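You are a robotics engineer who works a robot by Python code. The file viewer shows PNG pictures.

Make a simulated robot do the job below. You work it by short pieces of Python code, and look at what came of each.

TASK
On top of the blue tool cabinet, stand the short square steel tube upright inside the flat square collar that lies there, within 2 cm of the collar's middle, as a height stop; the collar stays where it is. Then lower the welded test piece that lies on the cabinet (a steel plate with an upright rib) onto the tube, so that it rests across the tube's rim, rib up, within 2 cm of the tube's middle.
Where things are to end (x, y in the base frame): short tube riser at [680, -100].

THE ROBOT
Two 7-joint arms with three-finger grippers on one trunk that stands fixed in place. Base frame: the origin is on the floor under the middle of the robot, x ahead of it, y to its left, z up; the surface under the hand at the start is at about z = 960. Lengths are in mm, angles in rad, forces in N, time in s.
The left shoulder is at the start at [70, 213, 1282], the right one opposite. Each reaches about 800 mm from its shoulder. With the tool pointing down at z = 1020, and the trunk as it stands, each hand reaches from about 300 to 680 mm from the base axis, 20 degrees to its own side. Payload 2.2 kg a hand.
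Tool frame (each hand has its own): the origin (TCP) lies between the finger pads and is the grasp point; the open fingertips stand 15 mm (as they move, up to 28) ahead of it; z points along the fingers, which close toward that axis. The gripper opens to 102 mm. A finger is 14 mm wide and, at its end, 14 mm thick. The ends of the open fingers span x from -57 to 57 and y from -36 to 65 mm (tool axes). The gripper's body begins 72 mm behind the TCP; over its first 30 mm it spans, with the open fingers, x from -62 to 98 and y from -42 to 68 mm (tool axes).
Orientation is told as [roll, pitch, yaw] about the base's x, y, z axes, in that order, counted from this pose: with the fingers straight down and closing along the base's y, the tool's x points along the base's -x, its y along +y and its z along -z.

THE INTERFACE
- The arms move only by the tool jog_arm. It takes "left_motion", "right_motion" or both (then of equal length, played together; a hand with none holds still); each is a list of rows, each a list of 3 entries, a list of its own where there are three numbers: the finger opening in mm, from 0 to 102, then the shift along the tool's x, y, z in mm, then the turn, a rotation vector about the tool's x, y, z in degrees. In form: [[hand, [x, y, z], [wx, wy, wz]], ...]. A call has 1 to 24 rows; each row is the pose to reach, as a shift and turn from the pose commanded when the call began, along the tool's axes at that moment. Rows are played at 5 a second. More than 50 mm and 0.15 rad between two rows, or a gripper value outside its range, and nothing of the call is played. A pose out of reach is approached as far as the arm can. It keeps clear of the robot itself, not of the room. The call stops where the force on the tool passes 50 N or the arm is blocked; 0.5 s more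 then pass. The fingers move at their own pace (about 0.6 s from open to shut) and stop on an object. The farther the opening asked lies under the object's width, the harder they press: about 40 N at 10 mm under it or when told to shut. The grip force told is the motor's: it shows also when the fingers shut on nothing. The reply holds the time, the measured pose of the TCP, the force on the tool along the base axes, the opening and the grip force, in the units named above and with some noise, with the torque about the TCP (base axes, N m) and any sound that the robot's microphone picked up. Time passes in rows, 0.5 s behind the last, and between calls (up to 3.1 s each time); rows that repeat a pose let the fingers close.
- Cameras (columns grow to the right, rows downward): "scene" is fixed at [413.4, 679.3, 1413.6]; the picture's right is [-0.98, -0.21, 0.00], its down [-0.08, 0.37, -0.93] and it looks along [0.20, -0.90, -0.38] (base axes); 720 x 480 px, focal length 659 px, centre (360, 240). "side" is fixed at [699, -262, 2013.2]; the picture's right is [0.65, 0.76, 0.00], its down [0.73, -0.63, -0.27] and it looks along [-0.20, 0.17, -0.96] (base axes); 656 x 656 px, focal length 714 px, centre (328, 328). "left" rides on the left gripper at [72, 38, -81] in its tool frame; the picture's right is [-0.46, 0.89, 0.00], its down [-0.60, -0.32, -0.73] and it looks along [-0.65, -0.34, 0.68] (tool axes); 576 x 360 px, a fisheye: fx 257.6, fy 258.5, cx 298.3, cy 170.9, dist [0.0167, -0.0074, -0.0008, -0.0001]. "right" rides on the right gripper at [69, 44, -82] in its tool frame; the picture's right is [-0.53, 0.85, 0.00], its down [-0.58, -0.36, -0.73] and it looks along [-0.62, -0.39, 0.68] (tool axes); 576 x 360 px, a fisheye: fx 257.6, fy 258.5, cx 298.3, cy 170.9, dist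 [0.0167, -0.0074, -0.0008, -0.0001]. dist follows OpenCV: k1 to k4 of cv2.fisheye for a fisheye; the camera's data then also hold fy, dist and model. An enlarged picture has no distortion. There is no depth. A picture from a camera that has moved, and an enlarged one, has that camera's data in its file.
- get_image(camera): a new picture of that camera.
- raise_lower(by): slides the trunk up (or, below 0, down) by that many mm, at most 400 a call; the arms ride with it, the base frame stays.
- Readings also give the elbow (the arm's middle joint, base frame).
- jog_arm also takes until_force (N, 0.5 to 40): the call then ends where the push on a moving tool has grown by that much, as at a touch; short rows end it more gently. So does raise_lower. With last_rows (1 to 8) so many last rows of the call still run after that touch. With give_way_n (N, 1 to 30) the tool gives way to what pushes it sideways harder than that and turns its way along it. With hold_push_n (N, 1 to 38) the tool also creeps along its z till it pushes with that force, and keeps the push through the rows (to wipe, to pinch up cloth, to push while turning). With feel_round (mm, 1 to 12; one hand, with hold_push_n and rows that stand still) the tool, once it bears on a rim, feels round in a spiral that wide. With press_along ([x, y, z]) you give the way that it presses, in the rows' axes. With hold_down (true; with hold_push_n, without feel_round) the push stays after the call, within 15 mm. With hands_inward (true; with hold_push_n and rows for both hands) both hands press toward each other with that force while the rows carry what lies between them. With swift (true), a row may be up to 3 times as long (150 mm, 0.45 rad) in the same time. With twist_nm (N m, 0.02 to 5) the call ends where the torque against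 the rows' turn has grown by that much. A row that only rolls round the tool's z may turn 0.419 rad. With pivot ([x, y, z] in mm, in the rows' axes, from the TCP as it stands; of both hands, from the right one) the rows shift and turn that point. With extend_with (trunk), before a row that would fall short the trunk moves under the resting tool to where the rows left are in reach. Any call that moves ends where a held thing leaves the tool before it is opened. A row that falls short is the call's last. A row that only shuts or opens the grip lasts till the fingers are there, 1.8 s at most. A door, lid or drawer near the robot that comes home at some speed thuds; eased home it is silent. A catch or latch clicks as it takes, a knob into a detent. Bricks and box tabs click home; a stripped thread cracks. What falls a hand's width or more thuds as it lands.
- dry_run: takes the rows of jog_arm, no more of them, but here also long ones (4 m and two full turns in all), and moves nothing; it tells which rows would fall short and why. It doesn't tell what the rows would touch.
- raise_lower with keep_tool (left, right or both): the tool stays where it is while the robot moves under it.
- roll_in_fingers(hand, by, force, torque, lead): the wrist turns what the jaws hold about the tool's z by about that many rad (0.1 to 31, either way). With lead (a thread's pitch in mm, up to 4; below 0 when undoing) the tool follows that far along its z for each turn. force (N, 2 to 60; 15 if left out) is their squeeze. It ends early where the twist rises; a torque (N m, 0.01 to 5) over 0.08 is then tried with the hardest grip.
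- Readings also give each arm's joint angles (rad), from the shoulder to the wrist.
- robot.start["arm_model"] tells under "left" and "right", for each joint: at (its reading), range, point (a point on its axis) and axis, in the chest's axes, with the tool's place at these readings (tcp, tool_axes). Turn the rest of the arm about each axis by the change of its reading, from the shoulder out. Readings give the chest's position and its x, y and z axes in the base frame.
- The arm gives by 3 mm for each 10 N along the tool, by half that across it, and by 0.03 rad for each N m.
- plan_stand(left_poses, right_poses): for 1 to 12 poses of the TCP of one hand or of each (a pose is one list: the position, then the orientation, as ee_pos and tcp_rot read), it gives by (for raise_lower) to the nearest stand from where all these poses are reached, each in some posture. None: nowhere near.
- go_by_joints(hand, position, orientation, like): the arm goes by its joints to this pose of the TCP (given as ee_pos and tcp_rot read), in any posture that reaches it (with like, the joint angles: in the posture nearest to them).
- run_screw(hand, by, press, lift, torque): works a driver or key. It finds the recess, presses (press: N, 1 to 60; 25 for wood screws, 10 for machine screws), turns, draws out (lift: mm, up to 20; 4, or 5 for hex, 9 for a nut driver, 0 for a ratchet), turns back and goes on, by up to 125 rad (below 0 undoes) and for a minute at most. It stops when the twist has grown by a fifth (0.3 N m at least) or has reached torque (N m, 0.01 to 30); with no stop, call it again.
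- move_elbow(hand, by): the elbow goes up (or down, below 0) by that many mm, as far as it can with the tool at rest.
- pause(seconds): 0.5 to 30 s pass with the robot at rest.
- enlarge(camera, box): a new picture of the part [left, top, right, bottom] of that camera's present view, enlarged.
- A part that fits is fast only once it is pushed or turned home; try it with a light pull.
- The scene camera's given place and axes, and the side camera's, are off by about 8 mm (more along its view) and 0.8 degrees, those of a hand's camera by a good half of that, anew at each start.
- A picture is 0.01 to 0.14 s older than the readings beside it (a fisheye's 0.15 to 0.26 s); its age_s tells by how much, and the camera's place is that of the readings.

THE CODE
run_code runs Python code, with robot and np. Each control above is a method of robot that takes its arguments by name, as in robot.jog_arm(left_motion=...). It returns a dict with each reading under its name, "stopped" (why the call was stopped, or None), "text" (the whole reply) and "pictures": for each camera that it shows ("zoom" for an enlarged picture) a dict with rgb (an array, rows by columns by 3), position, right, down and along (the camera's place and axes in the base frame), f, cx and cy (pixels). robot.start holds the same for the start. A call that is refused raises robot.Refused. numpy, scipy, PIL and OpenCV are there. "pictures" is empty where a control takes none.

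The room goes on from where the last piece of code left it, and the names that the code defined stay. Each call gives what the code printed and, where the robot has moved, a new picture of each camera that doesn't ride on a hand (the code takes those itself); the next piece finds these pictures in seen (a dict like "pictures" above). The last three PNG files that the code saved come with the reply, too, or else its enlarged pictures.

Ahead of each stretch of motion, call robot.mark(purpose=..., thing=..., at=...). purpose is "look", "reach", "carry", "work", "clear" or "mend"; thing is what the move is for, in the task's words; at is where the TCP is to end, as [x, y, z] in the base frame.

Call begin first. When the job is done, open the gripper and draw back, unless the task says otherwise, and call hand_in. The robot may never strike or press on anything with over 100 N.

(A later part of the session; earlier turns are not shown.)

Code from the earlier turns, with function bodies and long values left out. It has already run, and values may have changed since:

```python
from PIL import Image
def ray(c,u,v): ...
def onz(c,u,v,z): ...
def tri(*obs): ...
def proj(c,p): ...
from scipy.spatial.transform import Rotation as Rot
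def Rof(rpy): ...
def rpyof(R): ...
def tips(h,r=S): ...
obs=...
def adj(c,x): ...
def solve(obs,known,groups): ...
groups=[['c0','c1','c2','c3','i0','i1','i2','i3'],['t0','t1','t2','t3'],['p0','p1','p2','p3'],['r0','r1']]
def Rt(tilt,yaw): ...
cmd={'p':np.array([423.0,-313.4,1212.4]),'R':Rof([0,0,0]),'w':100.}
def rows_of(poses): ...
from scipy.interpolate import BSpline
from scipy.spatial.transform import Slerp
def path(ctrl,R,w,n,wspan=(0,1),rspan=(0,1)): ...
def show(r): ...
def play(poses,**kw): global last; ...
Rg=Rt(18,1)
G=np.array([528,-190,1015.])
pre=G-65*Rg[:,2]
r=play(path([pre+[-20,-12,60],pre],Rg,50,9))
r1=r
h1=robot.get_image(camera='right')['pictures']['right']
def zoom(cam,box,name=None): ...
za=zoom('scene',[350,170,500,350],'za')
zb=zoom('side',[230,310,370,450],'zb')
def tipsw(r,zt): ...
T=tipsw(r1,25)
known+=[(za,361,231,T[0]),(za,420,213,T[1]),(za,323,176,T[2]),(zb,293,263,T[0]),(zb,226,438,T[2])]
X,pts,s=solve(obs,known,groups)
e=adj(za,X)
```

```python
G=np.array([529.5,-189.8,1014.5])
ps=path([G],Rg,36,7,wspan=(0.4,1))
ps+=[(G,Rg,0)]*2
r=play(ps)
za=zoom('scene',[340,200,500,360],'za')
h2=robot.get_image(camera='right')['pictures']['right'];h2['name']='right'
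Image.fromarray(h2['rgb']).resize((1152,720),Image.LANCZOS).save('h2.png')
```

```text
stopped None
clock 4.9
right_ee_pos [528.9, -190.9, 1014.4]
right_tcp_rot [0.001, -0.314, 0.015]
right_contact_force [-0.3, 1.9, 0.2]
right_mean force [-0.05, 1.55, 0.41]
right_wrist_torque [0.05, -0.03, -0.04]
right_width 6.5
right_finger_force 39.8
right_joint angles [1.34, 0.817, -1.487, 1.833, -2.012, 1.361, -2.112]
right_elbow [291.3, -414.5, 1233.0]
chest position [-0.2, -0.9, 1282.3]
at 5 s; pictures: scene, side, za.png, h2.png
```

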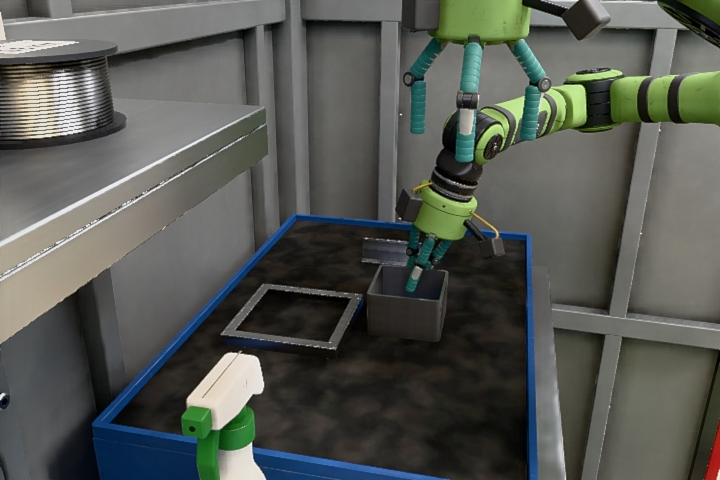

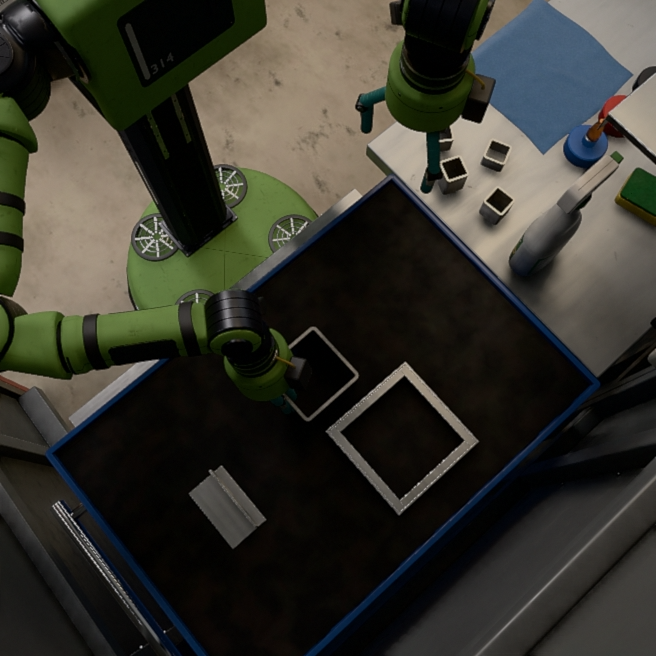

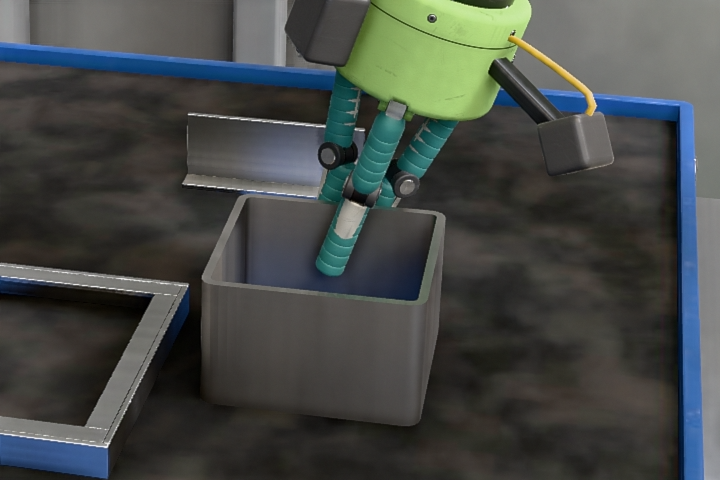

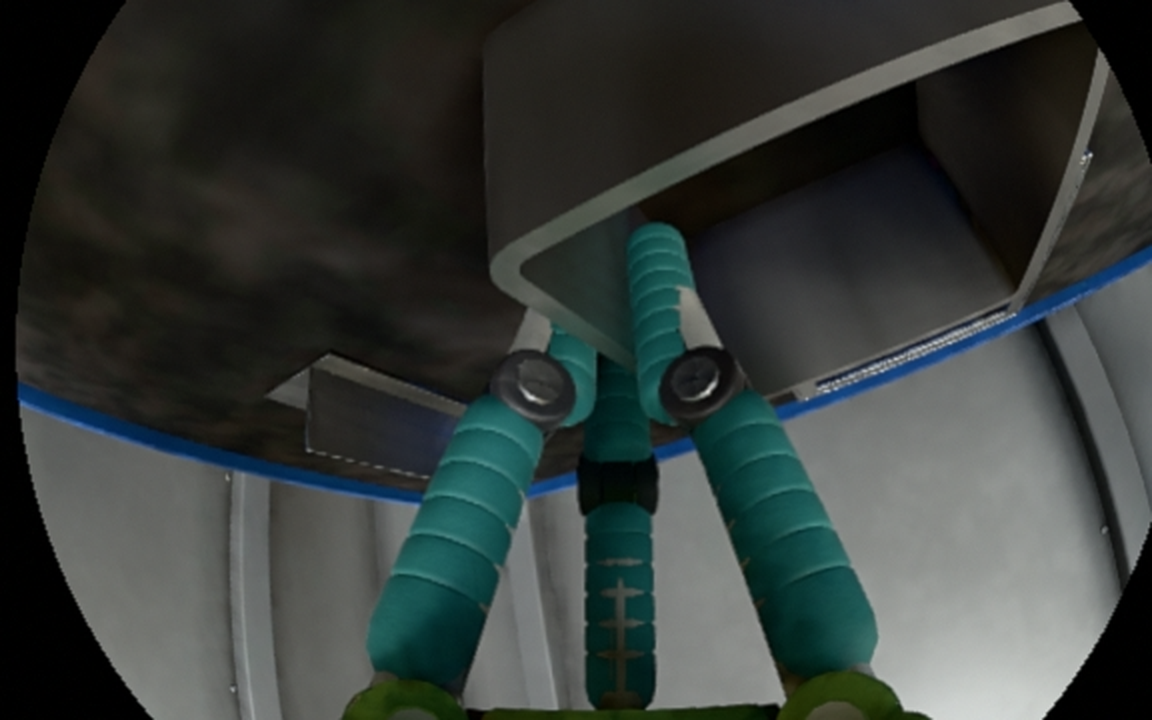

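```python
D=np.array([677.8,-147,1014.5])
robot.mark(purpose='carry',thing='short square steel tube',at=[float(a) for a in D])
r=play(path([G+[0,0,30],G+[8,3,48]],Rg,0,6))
za=zoom('scene',[330,180,490,350],'za')
h3=robot.get_image(camera='right')['pictures']['right'];h3['name']='right'
Image.fromarray(h3['rgb']).resize((1152,720),Image.LANCZOS).save('h3.png')
```

```text
stopped None
clock 7.1
right_ee_pos [539.4, -187.6, 1062.3]
right_tcp_rot [-0.003, -0.313, 0.02]
right_contact_force [-0.1, 0.7, -6.1]
right_wrist_torque [-0.36, 0.06, -0.02]
right_width 6.5
right_finger_force 40.1
right_joint angles [1.428, 0.794, -1.44, 1.815, -1.927, 1.456, -2.14]
right_elbow [299.1, -411.1, 1254.0]
chest position [1.1, -1.4, 1282.1]
at 7 s; pictures: scene, side, za.png, h3.png
```

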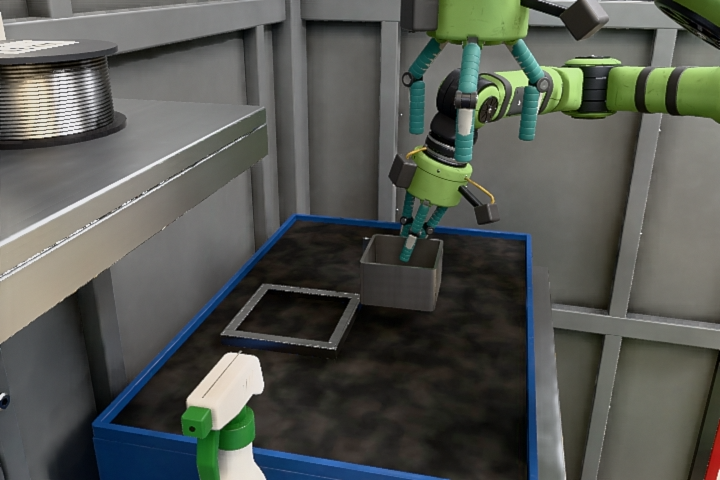

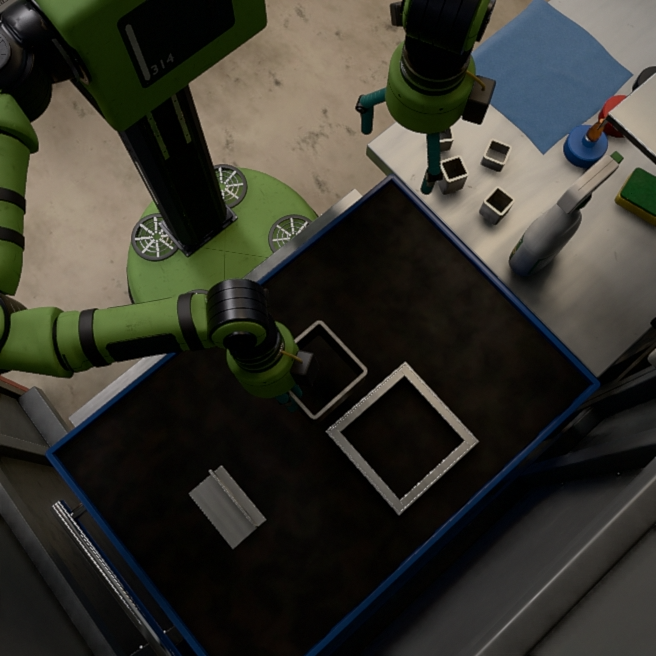

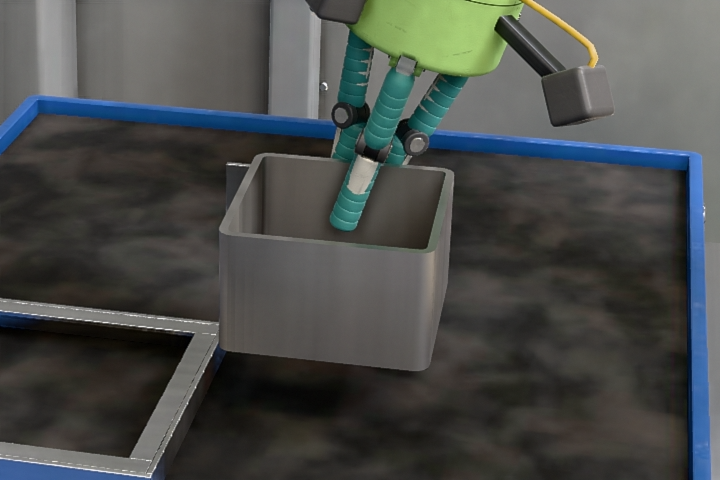

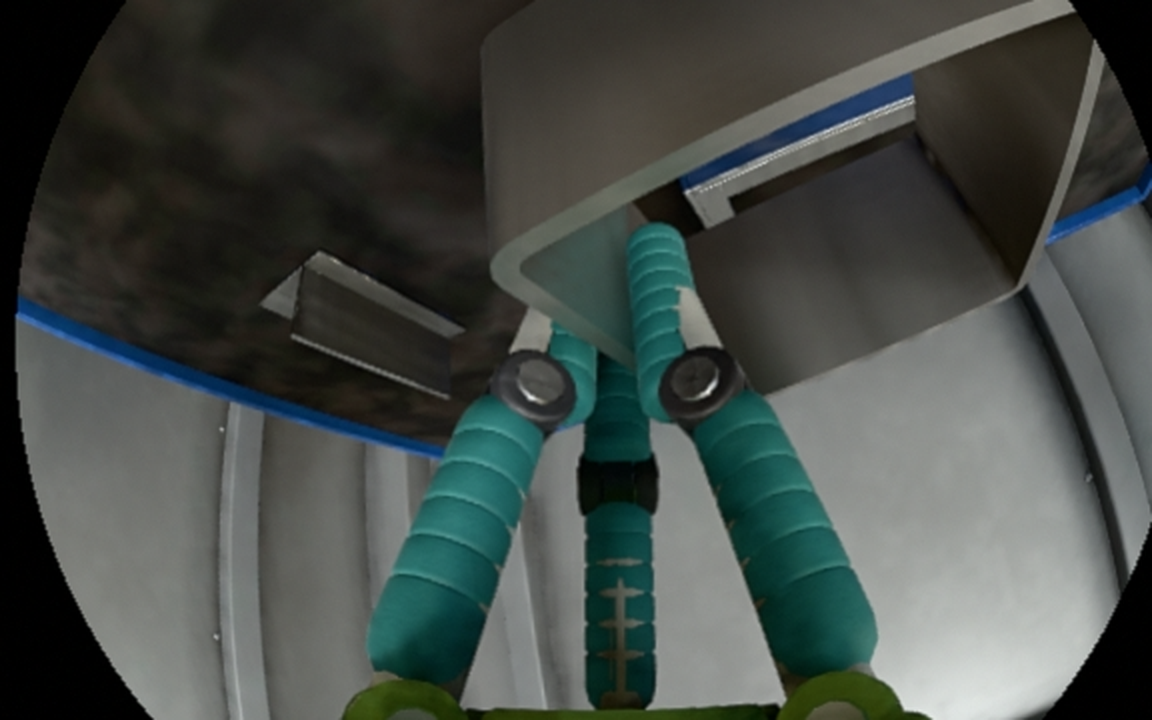

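```python
Rd=Rt(18,0.1)
ps=path([D+[-25,-7,52],D+[0,0,48],D+[0,0,22]],Rd,0,11)
print(robot.dry_run(right_motion=rows_of(ps))['text'])
for p in ps: print(p[0])
r=play(ps)
za=zoom('scene',[200,200,400,370],'za')
zb=zoom('side',[310,340,490,520],'zb')
```

```text
every row is in reach
[ 541.23 -185.74 1062.63]
[ 551.45 -182.83 1062.97]
[ 566.72 -178.49 1063.47]
[ 585.6  -173.12 1064.04]
[ 606.65 -167.13 1064.59]
[ 628.43 -160.95 1065.02]
[ 649.49 -154.97 1065.15]
[ 668.24 -149.68 1063.62]
[ 676.47 -147.37 1050.91]
[ 677.73 -147.02 1040.38]
[ 677.8 -147.  1036.5]
stopped None
clock 10.2
right_ee_pos [679.4, -148.6, 1036.2]
right_tcp_rot [0.002, -0.312, 0.001]
right_contact_force [0.2, -0.6, -6.8]
right_wrist_torque [-0.36, 0.01, -0.02]
right_width 6.5
right_finger_force 40.1
right_joint angles [1.44, 0.311, -1.443, 0.901, -1.895, 1.3, -2.536]
right_elbow [365.8, -277.9, 1251.0]
chest position [1.4, -1.5, 1282.1]
at 10 s; pictures: scene, side, za.png, zb.png
```

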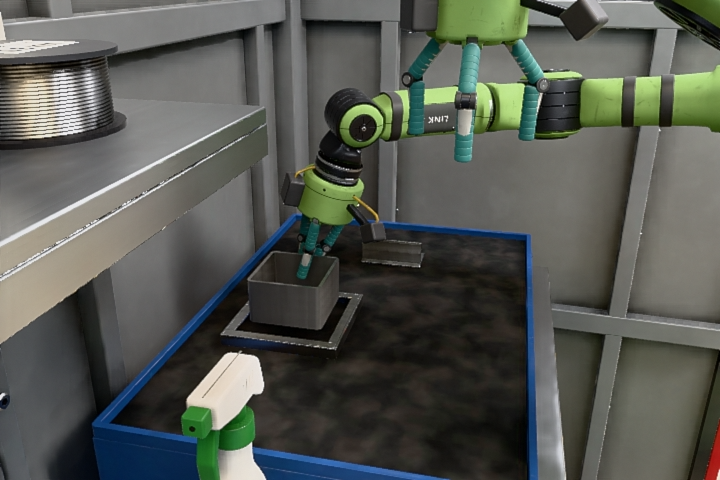

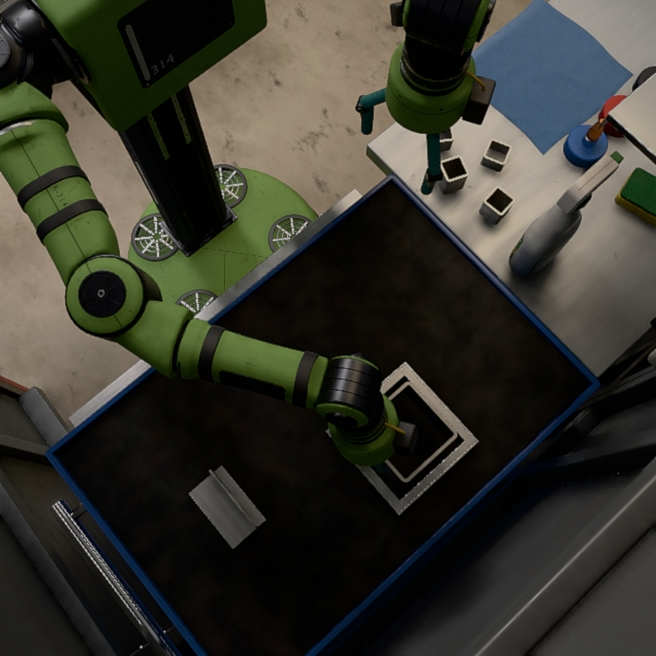

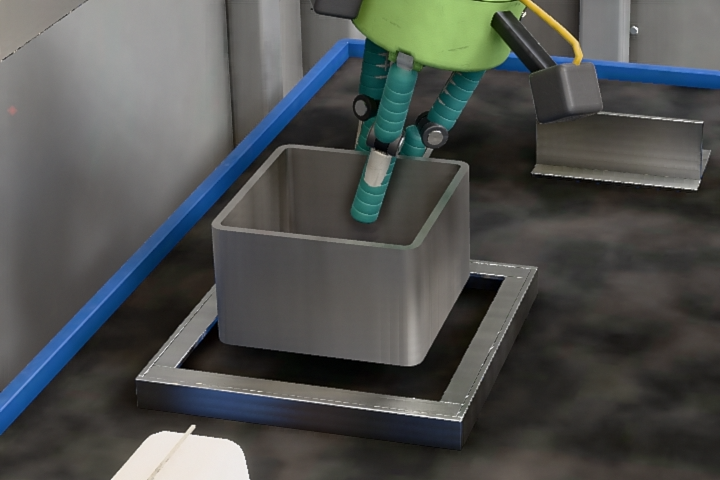

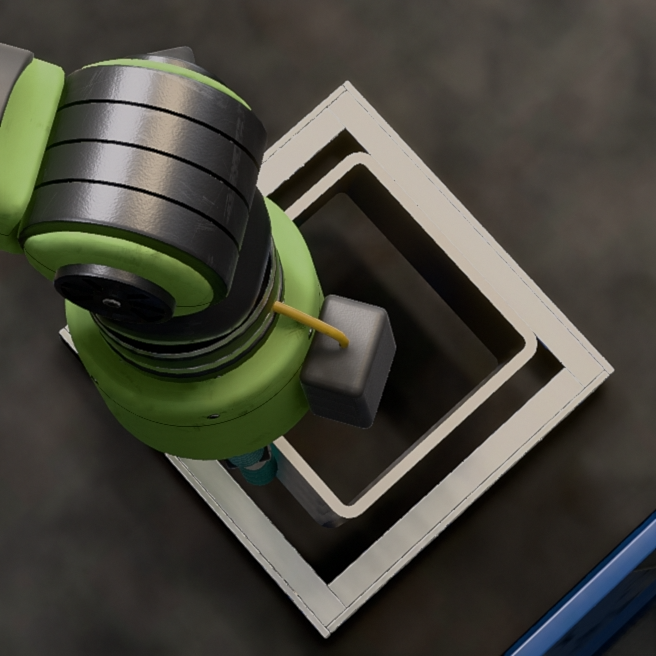

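```python
A,B=adj(zb,X),adj(za,X)
q=[tri((A,*a),(B,*b))[0] for a,b in [((360,146),(417,251)),((543,342),(208,227)),((346,524),(283,143))]]
print(q,(q[0]+q[2])/2)
c=(q[0]+q[2])/2
assert np.linalg.norm(c[:2]-[683.5,-96])<6
D2=np.array([676.3,-146.5,1011.5])
p0=cmd['p'].copy()
ps=[(p0+(D2-p0)*s,Rd,0) for s in (.18,.38,.56,.7,.8,.88,.94,1)]
r=play(ps,until_force=8)
```

```text
[array([ 633.59,  -47.  , 1041.5 ]), array([ 733.03,  -46.07, 1042.58]), array([ 733.34, -146.54, 1043.21])] [ 683.46  -96.77 1042.35]
stopped None
clock 12.2
right_ee_pos [678.2, -146.9, 1013.7]
right_tcp_rot [0.014, -0.31, -0.002]
right_contact_force [-1.0, -0.7, -3.9]
right_wrist_torque [-0.15, 0.06, 0.12]
right_width 6.5
right_finger_force 39.3
right_joint angles [1.401, 0.307, -1.452, 0.888, -1.904, 1.253, -2.536]
right_elbow [360.2, -275.9, 1235.1]
chest position [0.7, -0.0, 1282.3]
at 12 s; pictures: scene, side
```

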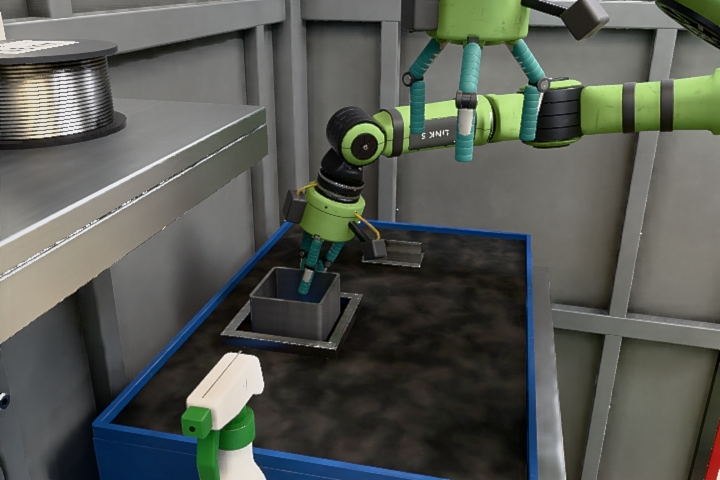

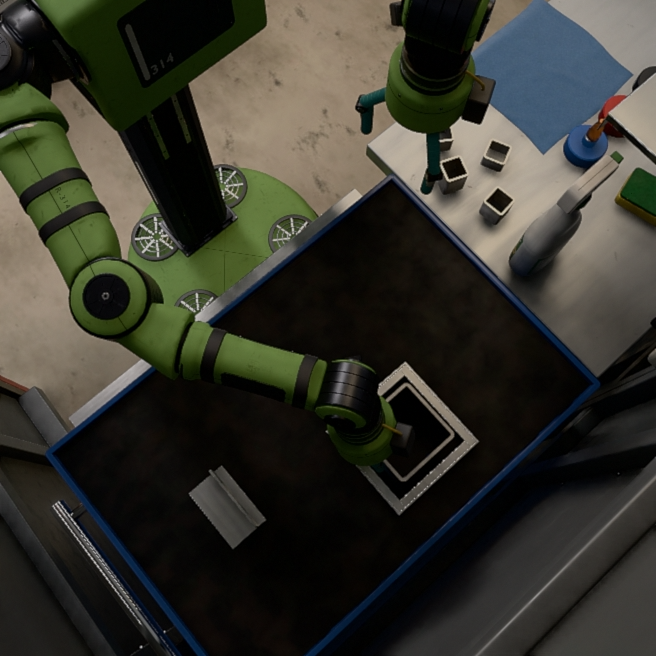

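```python
za=zoom('scene',[200,200,400,370],'za')
zb=zoom('side',[310,340,490,520],'zb')
h4=robot.get_image(camera='right')['pictures']['right'];h4['name']='right'
Image.fromarray(h4['rgb']).resize((1152,720),Image.LANCZOS).save('h4.png')
print(r['text'])
```

```text
clock: 12.2
left_ee_pos: [450.9, 92.5, 1288.8]
left_tcp_rot: [0.0, 0.0, 0.002]
left_contact_force: [-0.4, -0.2, -0.4]
left_wrist_torque: [0.0, 0.0, 0.02]
left_width: 99.7
left_finger_force: 0.1
left_joint angles: [2.124, 0.469, -1.613, 1.546, 2.065, -1.785, 1.122]
left_elbow: [309.5, 323.2, 1429.0]
right_ee_pos: [678.2, -146.9, 1013.7]
right_tcp_rot: [0.014, -0.31, -0.002]
right_contact_force: [-1.0, -0.7, -3.9]
right_wrist_torque: [-0.15, 0.06, 0.12]
right_width: 6.5
right_finger_force: 39.3
right_joint angles: [1.401, 0.307, -1.452, 0.888, -1.904, 1.253, -2.536]
right_elbow: [360.2, -275.9, 1235.1]
right joints allow a turn about the tool's z of: [5.76, -0.524]
trunk travel left (down, up): [-819.0, 121.0]
chest position: [0.7, -0.0, 1282.3]
chest axes: [[1.0, 0.0, -0.0006], [0.0, 1.0, 0.0001], [0.0006, -0.0001, 1.0]]
at 12 s; pictures: za.png, zb.png, h4.png
```

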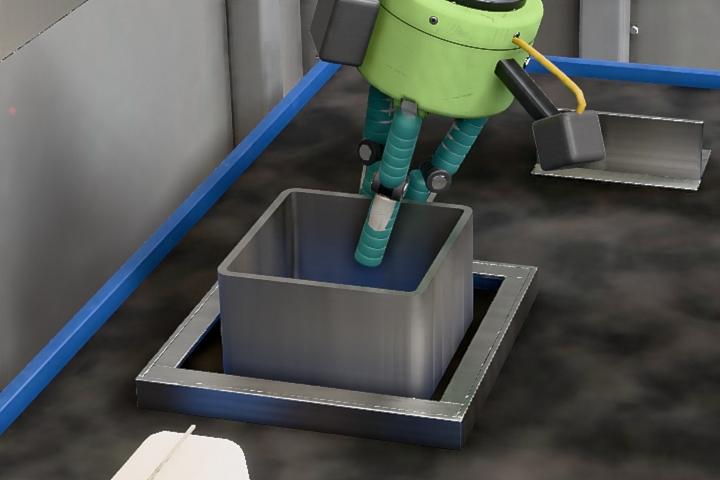

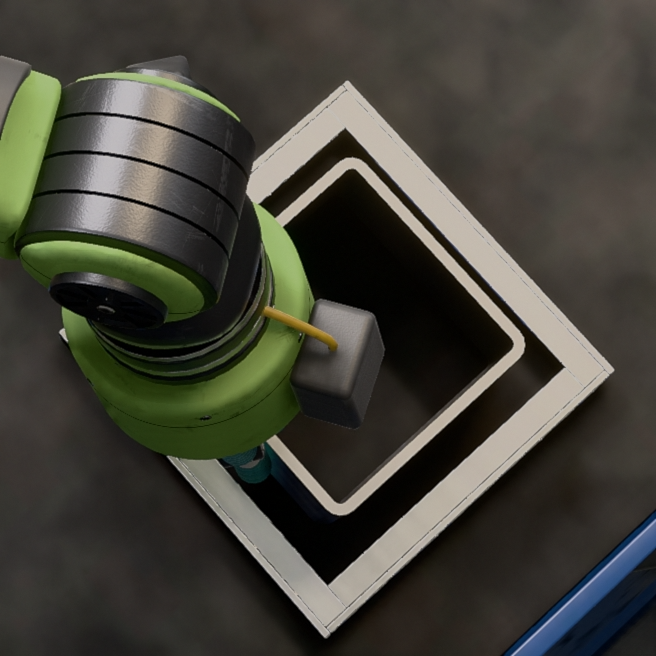

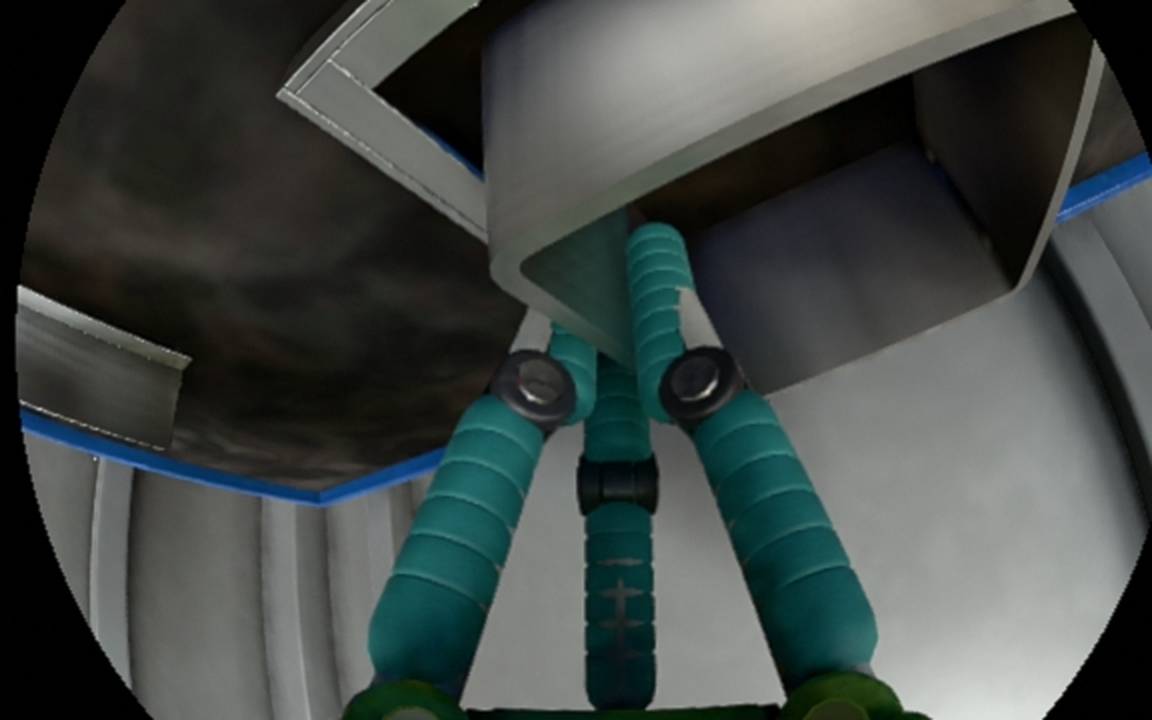

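```python
A,B=adj(zb,X),adj(za,X)
q=[tri((A,*a),(B,*b))[0] for a,b in [((353,152),(420,297)),((531,346),(214,273)),((338,522),(287,187))]]
print(q,(q[0]+q[2])/2)
Rp=Rt(22,0);GP=np.array([587.,-337.5,997.]);preP=GP-65*Rp[:,2]
for yaw in (0,27):
  poses=[(D2+[-15,0,60],Rd,40),(preP,Rp,44),(GP,Rp,36),(GP+[0,0,90],Rp,0),([672,-88,1085],Rt(22,yaw),0),([672,-88,1056],Rt(22,yaw),0)]
  print(robot.dry_run(right_motion=rows_of(poses))['text'])
```

```text
[array([ 632.11,  -45.7 , 1019.1 ]), array([ 731.64,  -45.54, 1019.38]), array([ 731.78, -145.43, 1019.32])] [ 681.94  -95.56 1019.21]
every row is in reach
every row is in reach
at 12 s; pictures: scene, side
```

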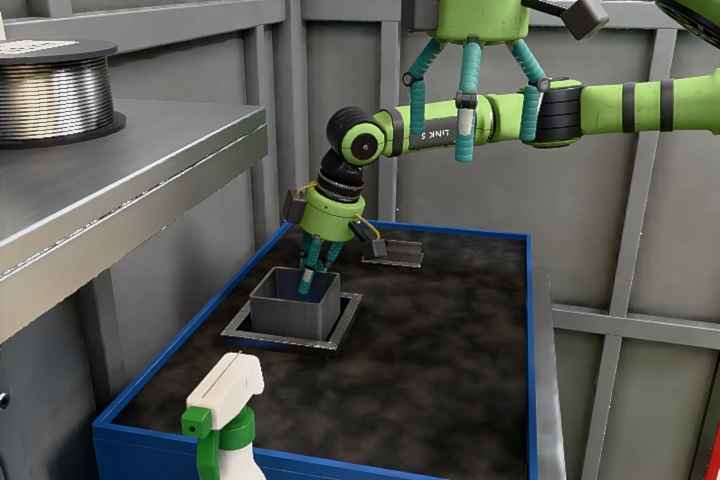

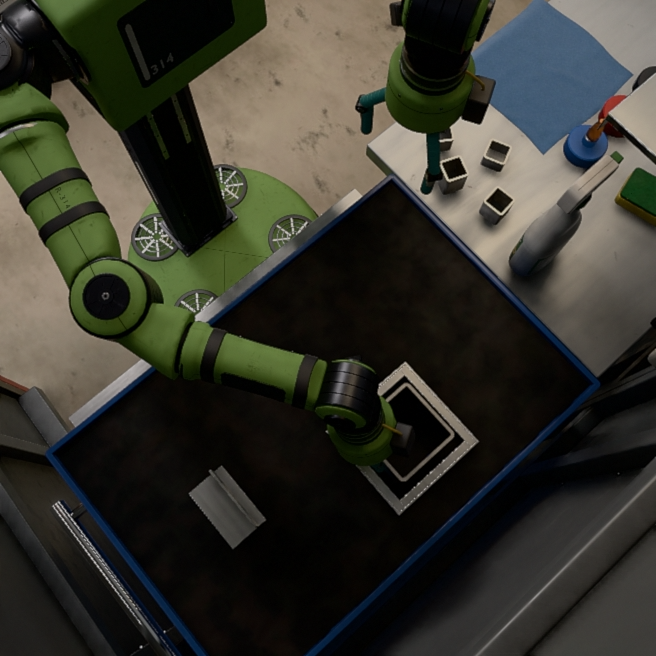

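```python
GP=np.array([587.5,-337.3,999.5]);preP=GP-55*Rp[:,2]
up=D2-20*Rd[:,2]
robot.mark(purpose='clear',thing='short square steel tube',at=[float(a) for a in D2-58*Rd[:,2]])
ps=[(D2,Rd,26),(D2+[0,-.5,1],Rd,26)]
for s_,w in ((6,28),(18,32),(34,36),(49,40),(58,42)): ps.append((D2+[0,-1.5,0]-s_*Rd[:,2],Rd,w))
r=play(ps)
assert r['stopped'] is None and abs(r['right_contact_force'][2])<2
robot.mark(purpose='reach',thing='welded test piece',at=[float(a) for a in GP])
ps=path([cmd['p']+[-20,-35,18],preP+[-6,12,35],preP],Rp,44,10)
r=play(ps);r5=r
za=zoom('scene',[330,170,470,290],'za')
zb=zoom('side',[310,340,490,520],'zb')
h5=robot.get_image(camera='right')['pictures']['right'];h5['name']='right'
Image.fromarray(h5['rgb']).resize((1152,720),Image.LANCZOS).save('h5.png')
print(preP)
for n in ['p0','p1','p2','p3','r0','r1']: print(n,proj(adj(h5,X),pts[n])*2)
```

```text
stopped None
clock 15.3
right_ee_pos [661.3, -147.1, 1065.6]
right_tcp_rot [0.001, -0.317, 0.002]
right_contact_force [-0.5, 0.2, -0.8]
right_wrist_torque [0.01, 0.02, 0.02]
right_width 41.5
right_finger_force 0.0
right_joint angles [1.48, 0.387, -1.443, 1.079, -1.89, 1.367, -2.445]
right_elbow [360.2, -301.9, 1260.5]
chest position [-0.1, 0.6, 1282.0]
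stopped None
clock 17.8
right_ee_pos [565.3, -338.4, 1048.1]
right_tcp_rot [0.001, -0.382, 0.003]
right_contact_force [0.4, 0.5, 0.1]
right_wrist_torque [0.01, 0.03, 0.01]
right_width 41.5
right_finger_force 0.1
right_joint angles [1.368, 1.073, -1.412, 1.655, -1.881, 1.239, -2.534]
right_elbow [238.2, -465.0, 1253.8]
chest position [-0.0, 0.6, 1282.0]
[ 566.9 -337.3 1050.5]
p0 [568.14  -0.29]
p1 [696.41 182.52]
p2 [573.32 242.95]
p3 [405.95 112.03]
r0 [540.35 106.31]
r1 [691.69 271.45]
at 18 s; pictures: scene, side, za.png, zb.png, h5.png
```

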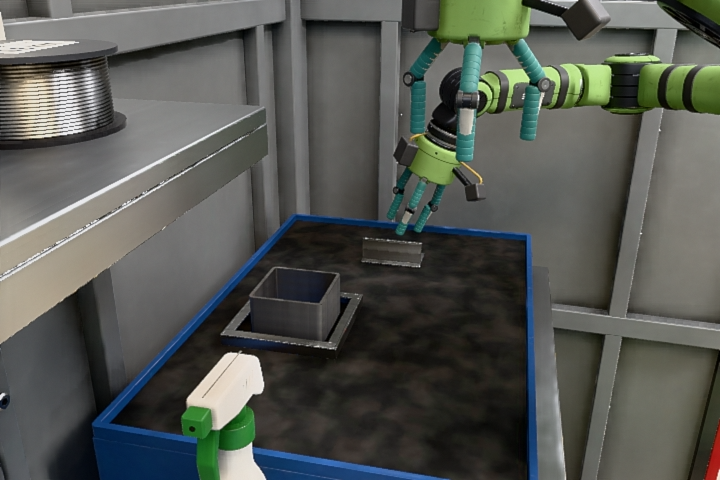

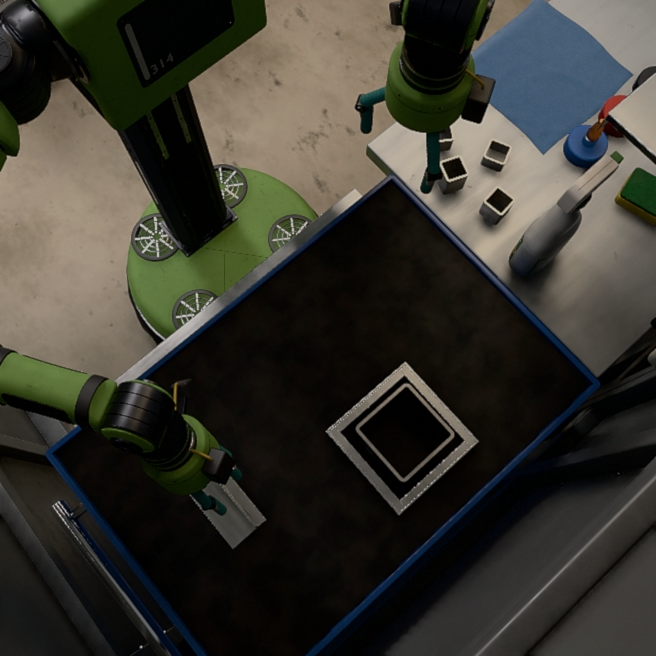

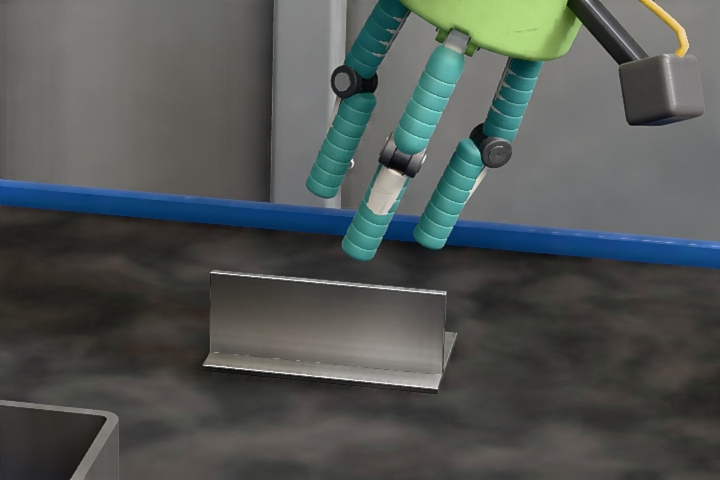

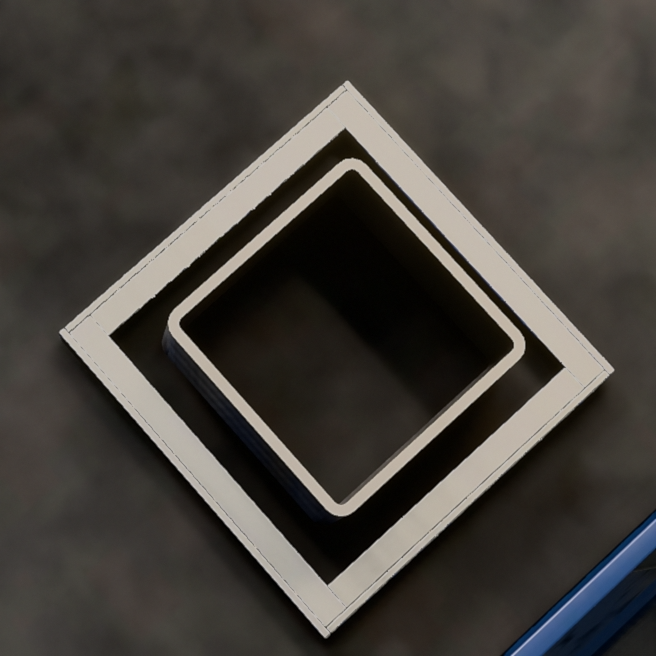

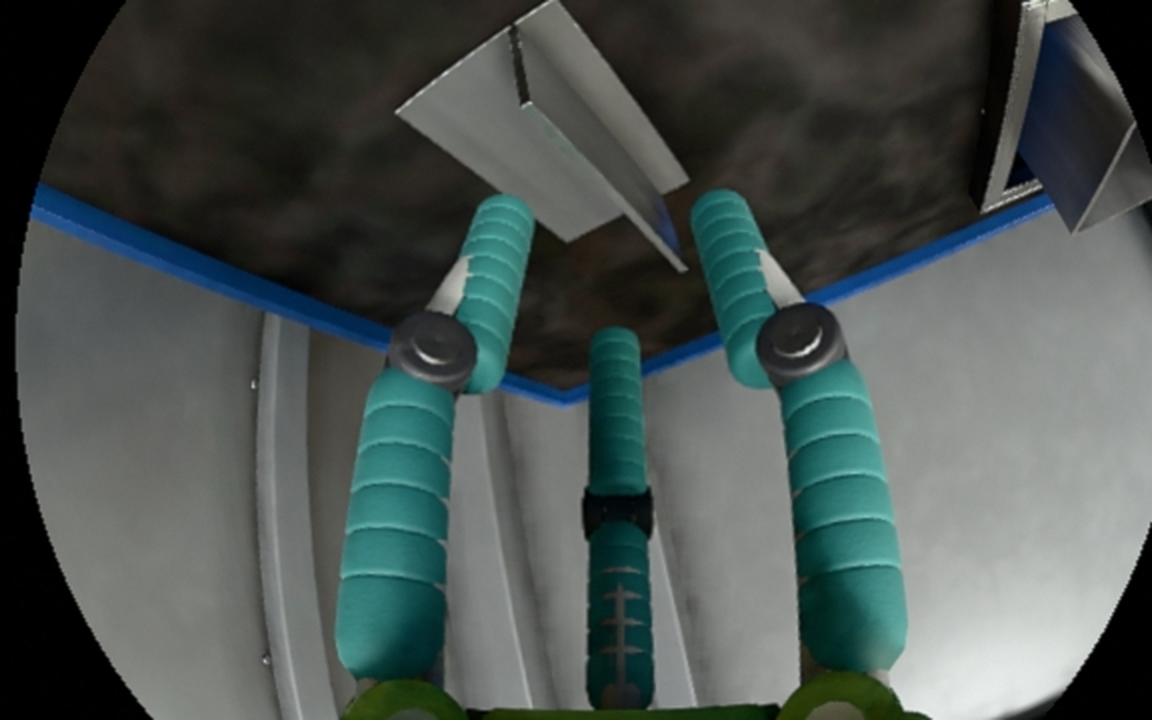

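```python
E=adj(h5,X)
for n,(u,v) in dict(p1=(689,181),p2=(568,241),p3=(396,112),r0=(528,105),r1=(685,270)).items(): print(n,onz(E,u/2,v/2,pts[n][2]),pts[n])
A=adj(zb,X)
TQ=[onz(A,*a,1019.3) for a in [(353,152),(531,346),(338,522),(162,323)]];TC=np.mean(TQ,0);print(TQ,TC)
print([onz(A,*a,975.1) for a in [(347,81),(614,370),(327,637),(59,332)]])
zc=zoom('side',[170,440,290,560],'zc')
for t in tipsw(r5,25): print(t,proj(adj(za,X),t),proj(adj(zc,X),t))
print(h5['position'],np.array(r5['right_ee_pos'])+Rof(r5['right_tcp_rot'])@[69,44,-82])
```

```text
p1 [ 639.91 -322.6   961.77] [ 642.92 -320.36  961.77]
p2 [ 639.96 -381.19  961.74] [ 642.94 -380.27  961.74]
p3 [ 540.74 -382.2   961.63] [ 543.03 -380.07  961.63]
r0 [ 540.69 -336.49  999.08] [ 542.89 -334.58  999.08]
r1 [ 639.81 -336.04  998.97] [ 642.91 -334.39  998.97]
[array([ 632.01,  -45.77, 1019.3 ]), array([ 731.7 ,  -45.51, 1019.3 ]), array([ 731.64, -145.48, 1019.3 ]), array([ 632.85, -145.8 , 1019.3 ])] [ 682.05  -95.64 1019.3 ]
[array([605.8 , -18.01, 975.1 ]), array([761.7 , -17.56, 975.1 ]), array([ 762.31, -172.99,  975.1 ]), array([ 605.7 , -173.95,  975.1 ])]
[ 574.53 -310.6  1024.93] [363.41 247.4 ] [357.34 193.75]
[ 552.37 -352.29 1015.93] [431.75 236.91] [175.79 239.57]
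[ 596.97 -352.16 1033.85] [328.03 188.06] [278.55 376.79]
[ 469.7 -293.3 1098.6] [ 470.56 -294.77 1098.51]
at 18 s; pictures: zc.png
```

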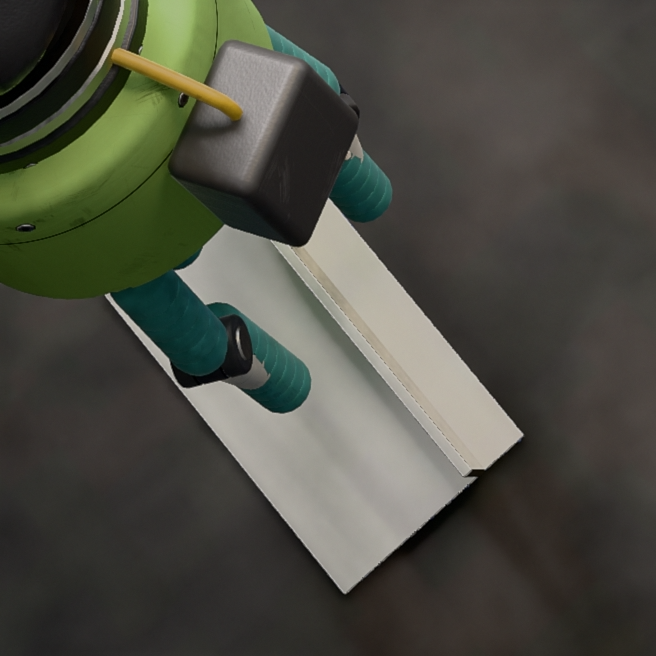

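```python
cmd['p']=np.array([565.6,-338.0,1048.6])
GP=np.array([586.5,-338.3,1000.5])
ps=path([GP],Rp,30,7,wspan=(0.4,1))
ps+=[(GP,Rp,0)]*2
r=play(ps);r6=r
za=zoom('scene',[330,180,470,300],'za')
zc=zoom('side',[170,440,290,560],'zc')
h6=robot.get_image(camera='right')['pictures']['right'];h6['name']='right'
Image.fromarray(h6['rgb']).resize((1152,720),Image.LANCZOS).save('h6.png')
```

```text
stopped None
clock 20.4
right_ee_pos [586.5, -336.2, 1002.3]
right_tcp_rot [0.002, -0.38, -0.004]
right_contact_force [0.3, 0.1, 0.5]
right_mean force [0.24, -0.39, -0.22]
right_wrist_torque [0.02, 0.0, -0.02]
right_width 4.9
right_finger_force 39.5
right_joint angles [1.295, 0.986, -1.436, 1.508, -1.918, 1.138, -2.564]
right_elbow [255.7, -443.9, 1234.7]
chest position [-0.1, 0.5, 1282.0]
at 20 s; pictures: scene, side, za.png, zc.png, h6.png
```

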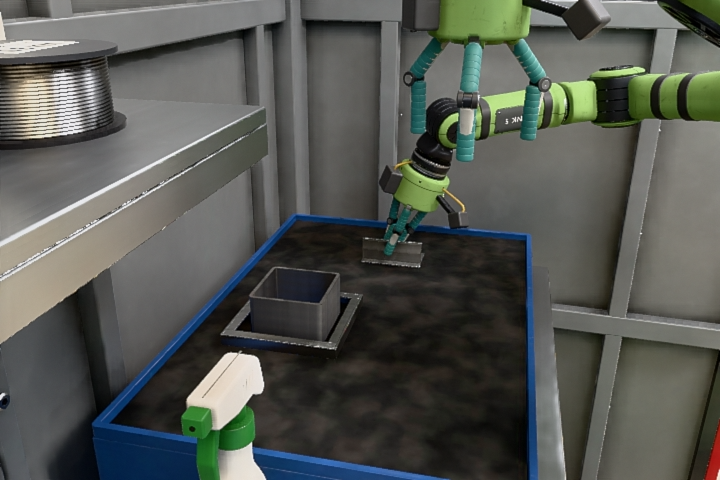

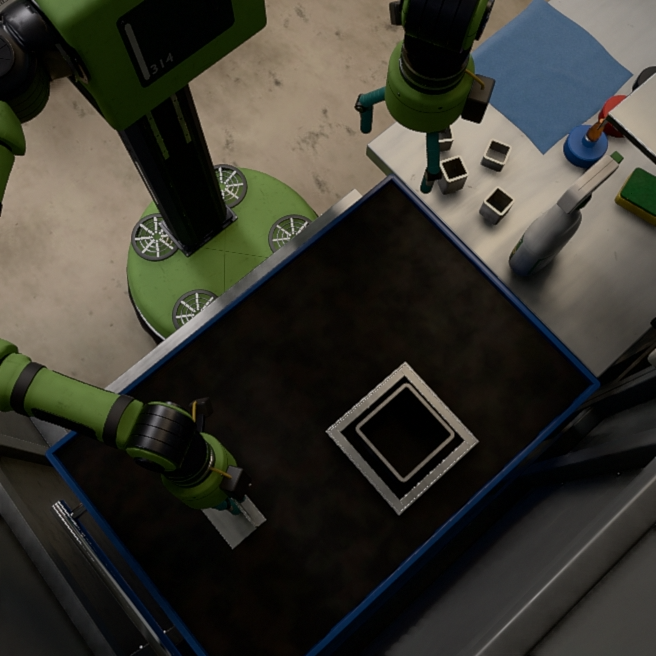

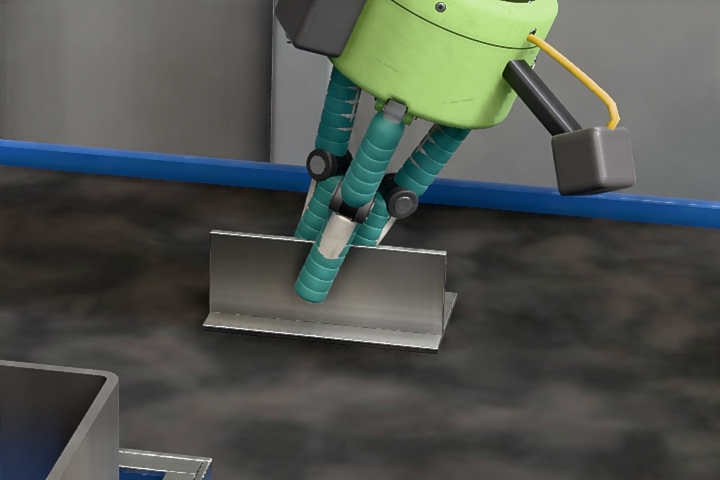

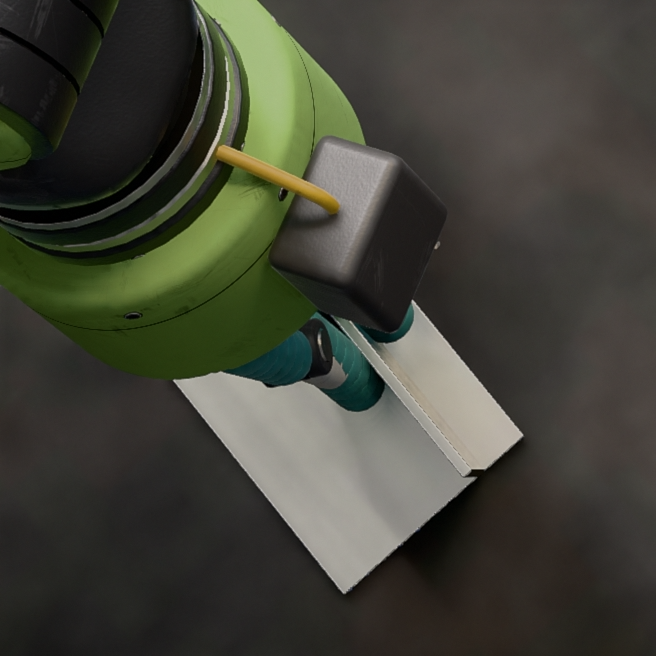

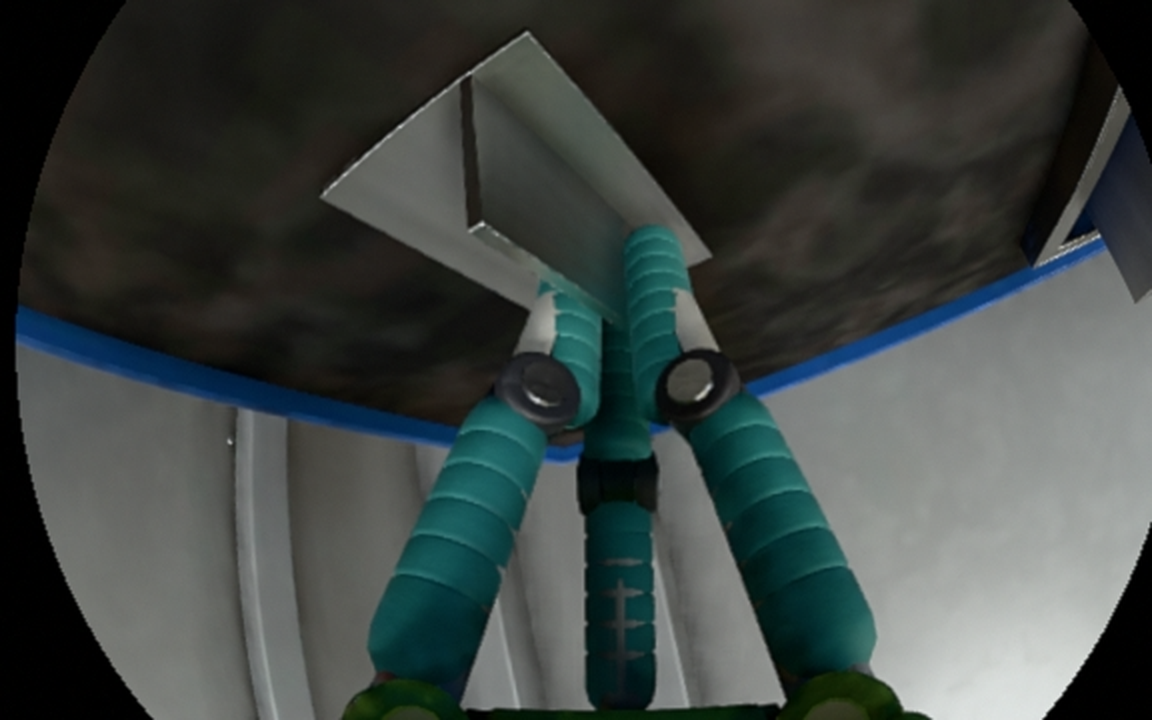

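```python
Rf=Rt(22,27);F=np.array([670.3,-87.5,1061.])
robot.mark(purpose='carry',thing='welded test piece',at=[float(a) for a in F])
ps=path([GP+[0,0,85],(GP+F)/2+[0,0,80],F+[0,0,50],F+[0,0,13]],Rf,0,17,rspan=(.12,.88))
for p in ps: print(p[0],np.degrees(rpyof(p[1])))
t=robot.dry_run(right_motion=rows_of(ps))['text'];print(t)
assert 'every row' in t
r=play(ps);r7=r
za=zoom('scene',[210,200,390,350],'za')
zb=zoom('side',[330,350,490,510],'zb')
h7=robot.get_image(camera='right')['pictures']['right'];h7['name']='right'
Image.fromarray(h7['rgb']).resize((1152,720),Image.LANCZOS).save('h7.png')
```

```text
[ 586.51 -338.27 1003.97] [  0. -22.   0.]
[ 586.64 -337.89 1013.8 ] [  0. -22.   0.]
[ 587.2  -336.22 1029.06] [  0. -22.   0.]
[ 588.75 -331.56 1048.46] [  0.   -22.     0.71]
[ 592.22 -321.18 1069.57] [ -0.   -22.     3.15]
[ 598.44 -302.55 1087.6 ] [ -0.   -22.     5.89]
[ 606.98 -277.   1097.83] [ -0.   -22.     8.85]
[ 616.42 -248.75 1102.96] [ -0.   -22.    11.93]
[ 626.06 -219.91 1106.87] [  0.   -22.    15.07]
[ 635.6  -191.34 1109.45] [ -0.   -22.    18.15]
[ 644.77 -163.9  1110.7 ] [ -0.   -22.    21.11]
[ 653.27 -138.45 1110.54] [ -0.   -22.    23.85]
[ 660.74 -116.11 1107.05] [  0.   -22.    26.29]
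[ 666.49  -98.91 1098.81] [ -0. -22.  27.]
[ 669.51  -89.87 1086.98] [ -0. -22.  27.]
[ 670.25  -87.65 1077.46] [ -0. -22.  27.]
[ 670.3  -87.5 1074. ] [ -0. -22.  27.]
every row is in reach
clock: 23.0
left_ee_pos: [451.1, 93.6, 1288.3]
left_tcp_rot: [-0.002, 0.0, 0.002]
left_contact_force: [0.3, 0.1, -0.8]
left_wrist_torque: [-0.04, 0.0, -0.01]
left_width: 99.7
left_finger_force: 0.0
left_joint angles: [2.124, 0.469, -1.613, 1.546, 2.065, -1.785, 1.122]
left_elbow: [310.6, 322.6, 1430.2]
right_ee_pos: [644.3, -167.5, 1113.8]
right_tcp_rot: [0.0, -0.386, 0.355]
right_contact_force: [1.0, -0.4, 0.9]
right_wrist_torque: [-0.01, 0.0, -0.01]
right_width: 0.0
right_finger_force: 40.0
right_joint angles: [1.513, 0.567, -1.368, 1.279, -1.798, 1.358, -2.793]
right_elbow: [337.5, -352.7, 1272.6]
right joints allow a turn about the tool's z of: [5.934, -0.175]
trunk travel left (down, up): [-820.0, 120.0]
chest position: [0.1, 0.4, 1282.1]
chest axes: [[1.0, 0.0, -0.0003], [0.0, 1.0, -0.0006], [0.0003, 0.0006, 1.0]]
stopped in row 11 (right hand): the held thing left the tool; the commanded pose is now the measured one
stopped stopped in row 11 (right hand): the held thing left the tool; the commanded pose is now the measured one
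clock 23.0
right_ee_pos [644.3, -167.5, 1113.8]
right_tcp_rot [0.0, -0.386, 0.355]
right_contact_force [1.0, -0.4, 0.9]
right_wrist_torque [-0.01, 0.0, -0.01]
right_width 0.0
right_finger_force 40.0
right_joint angles [1.513, 0.567, -1.368, 1.279, -1.798, 1.358, -2.793]
right_elbow [337.5, -352.7, 1272.6]
chest position [0.1, 0.4, 1282.1]
at 23 s; pictures: scene, side, za.png, zb.png, h7.png
```

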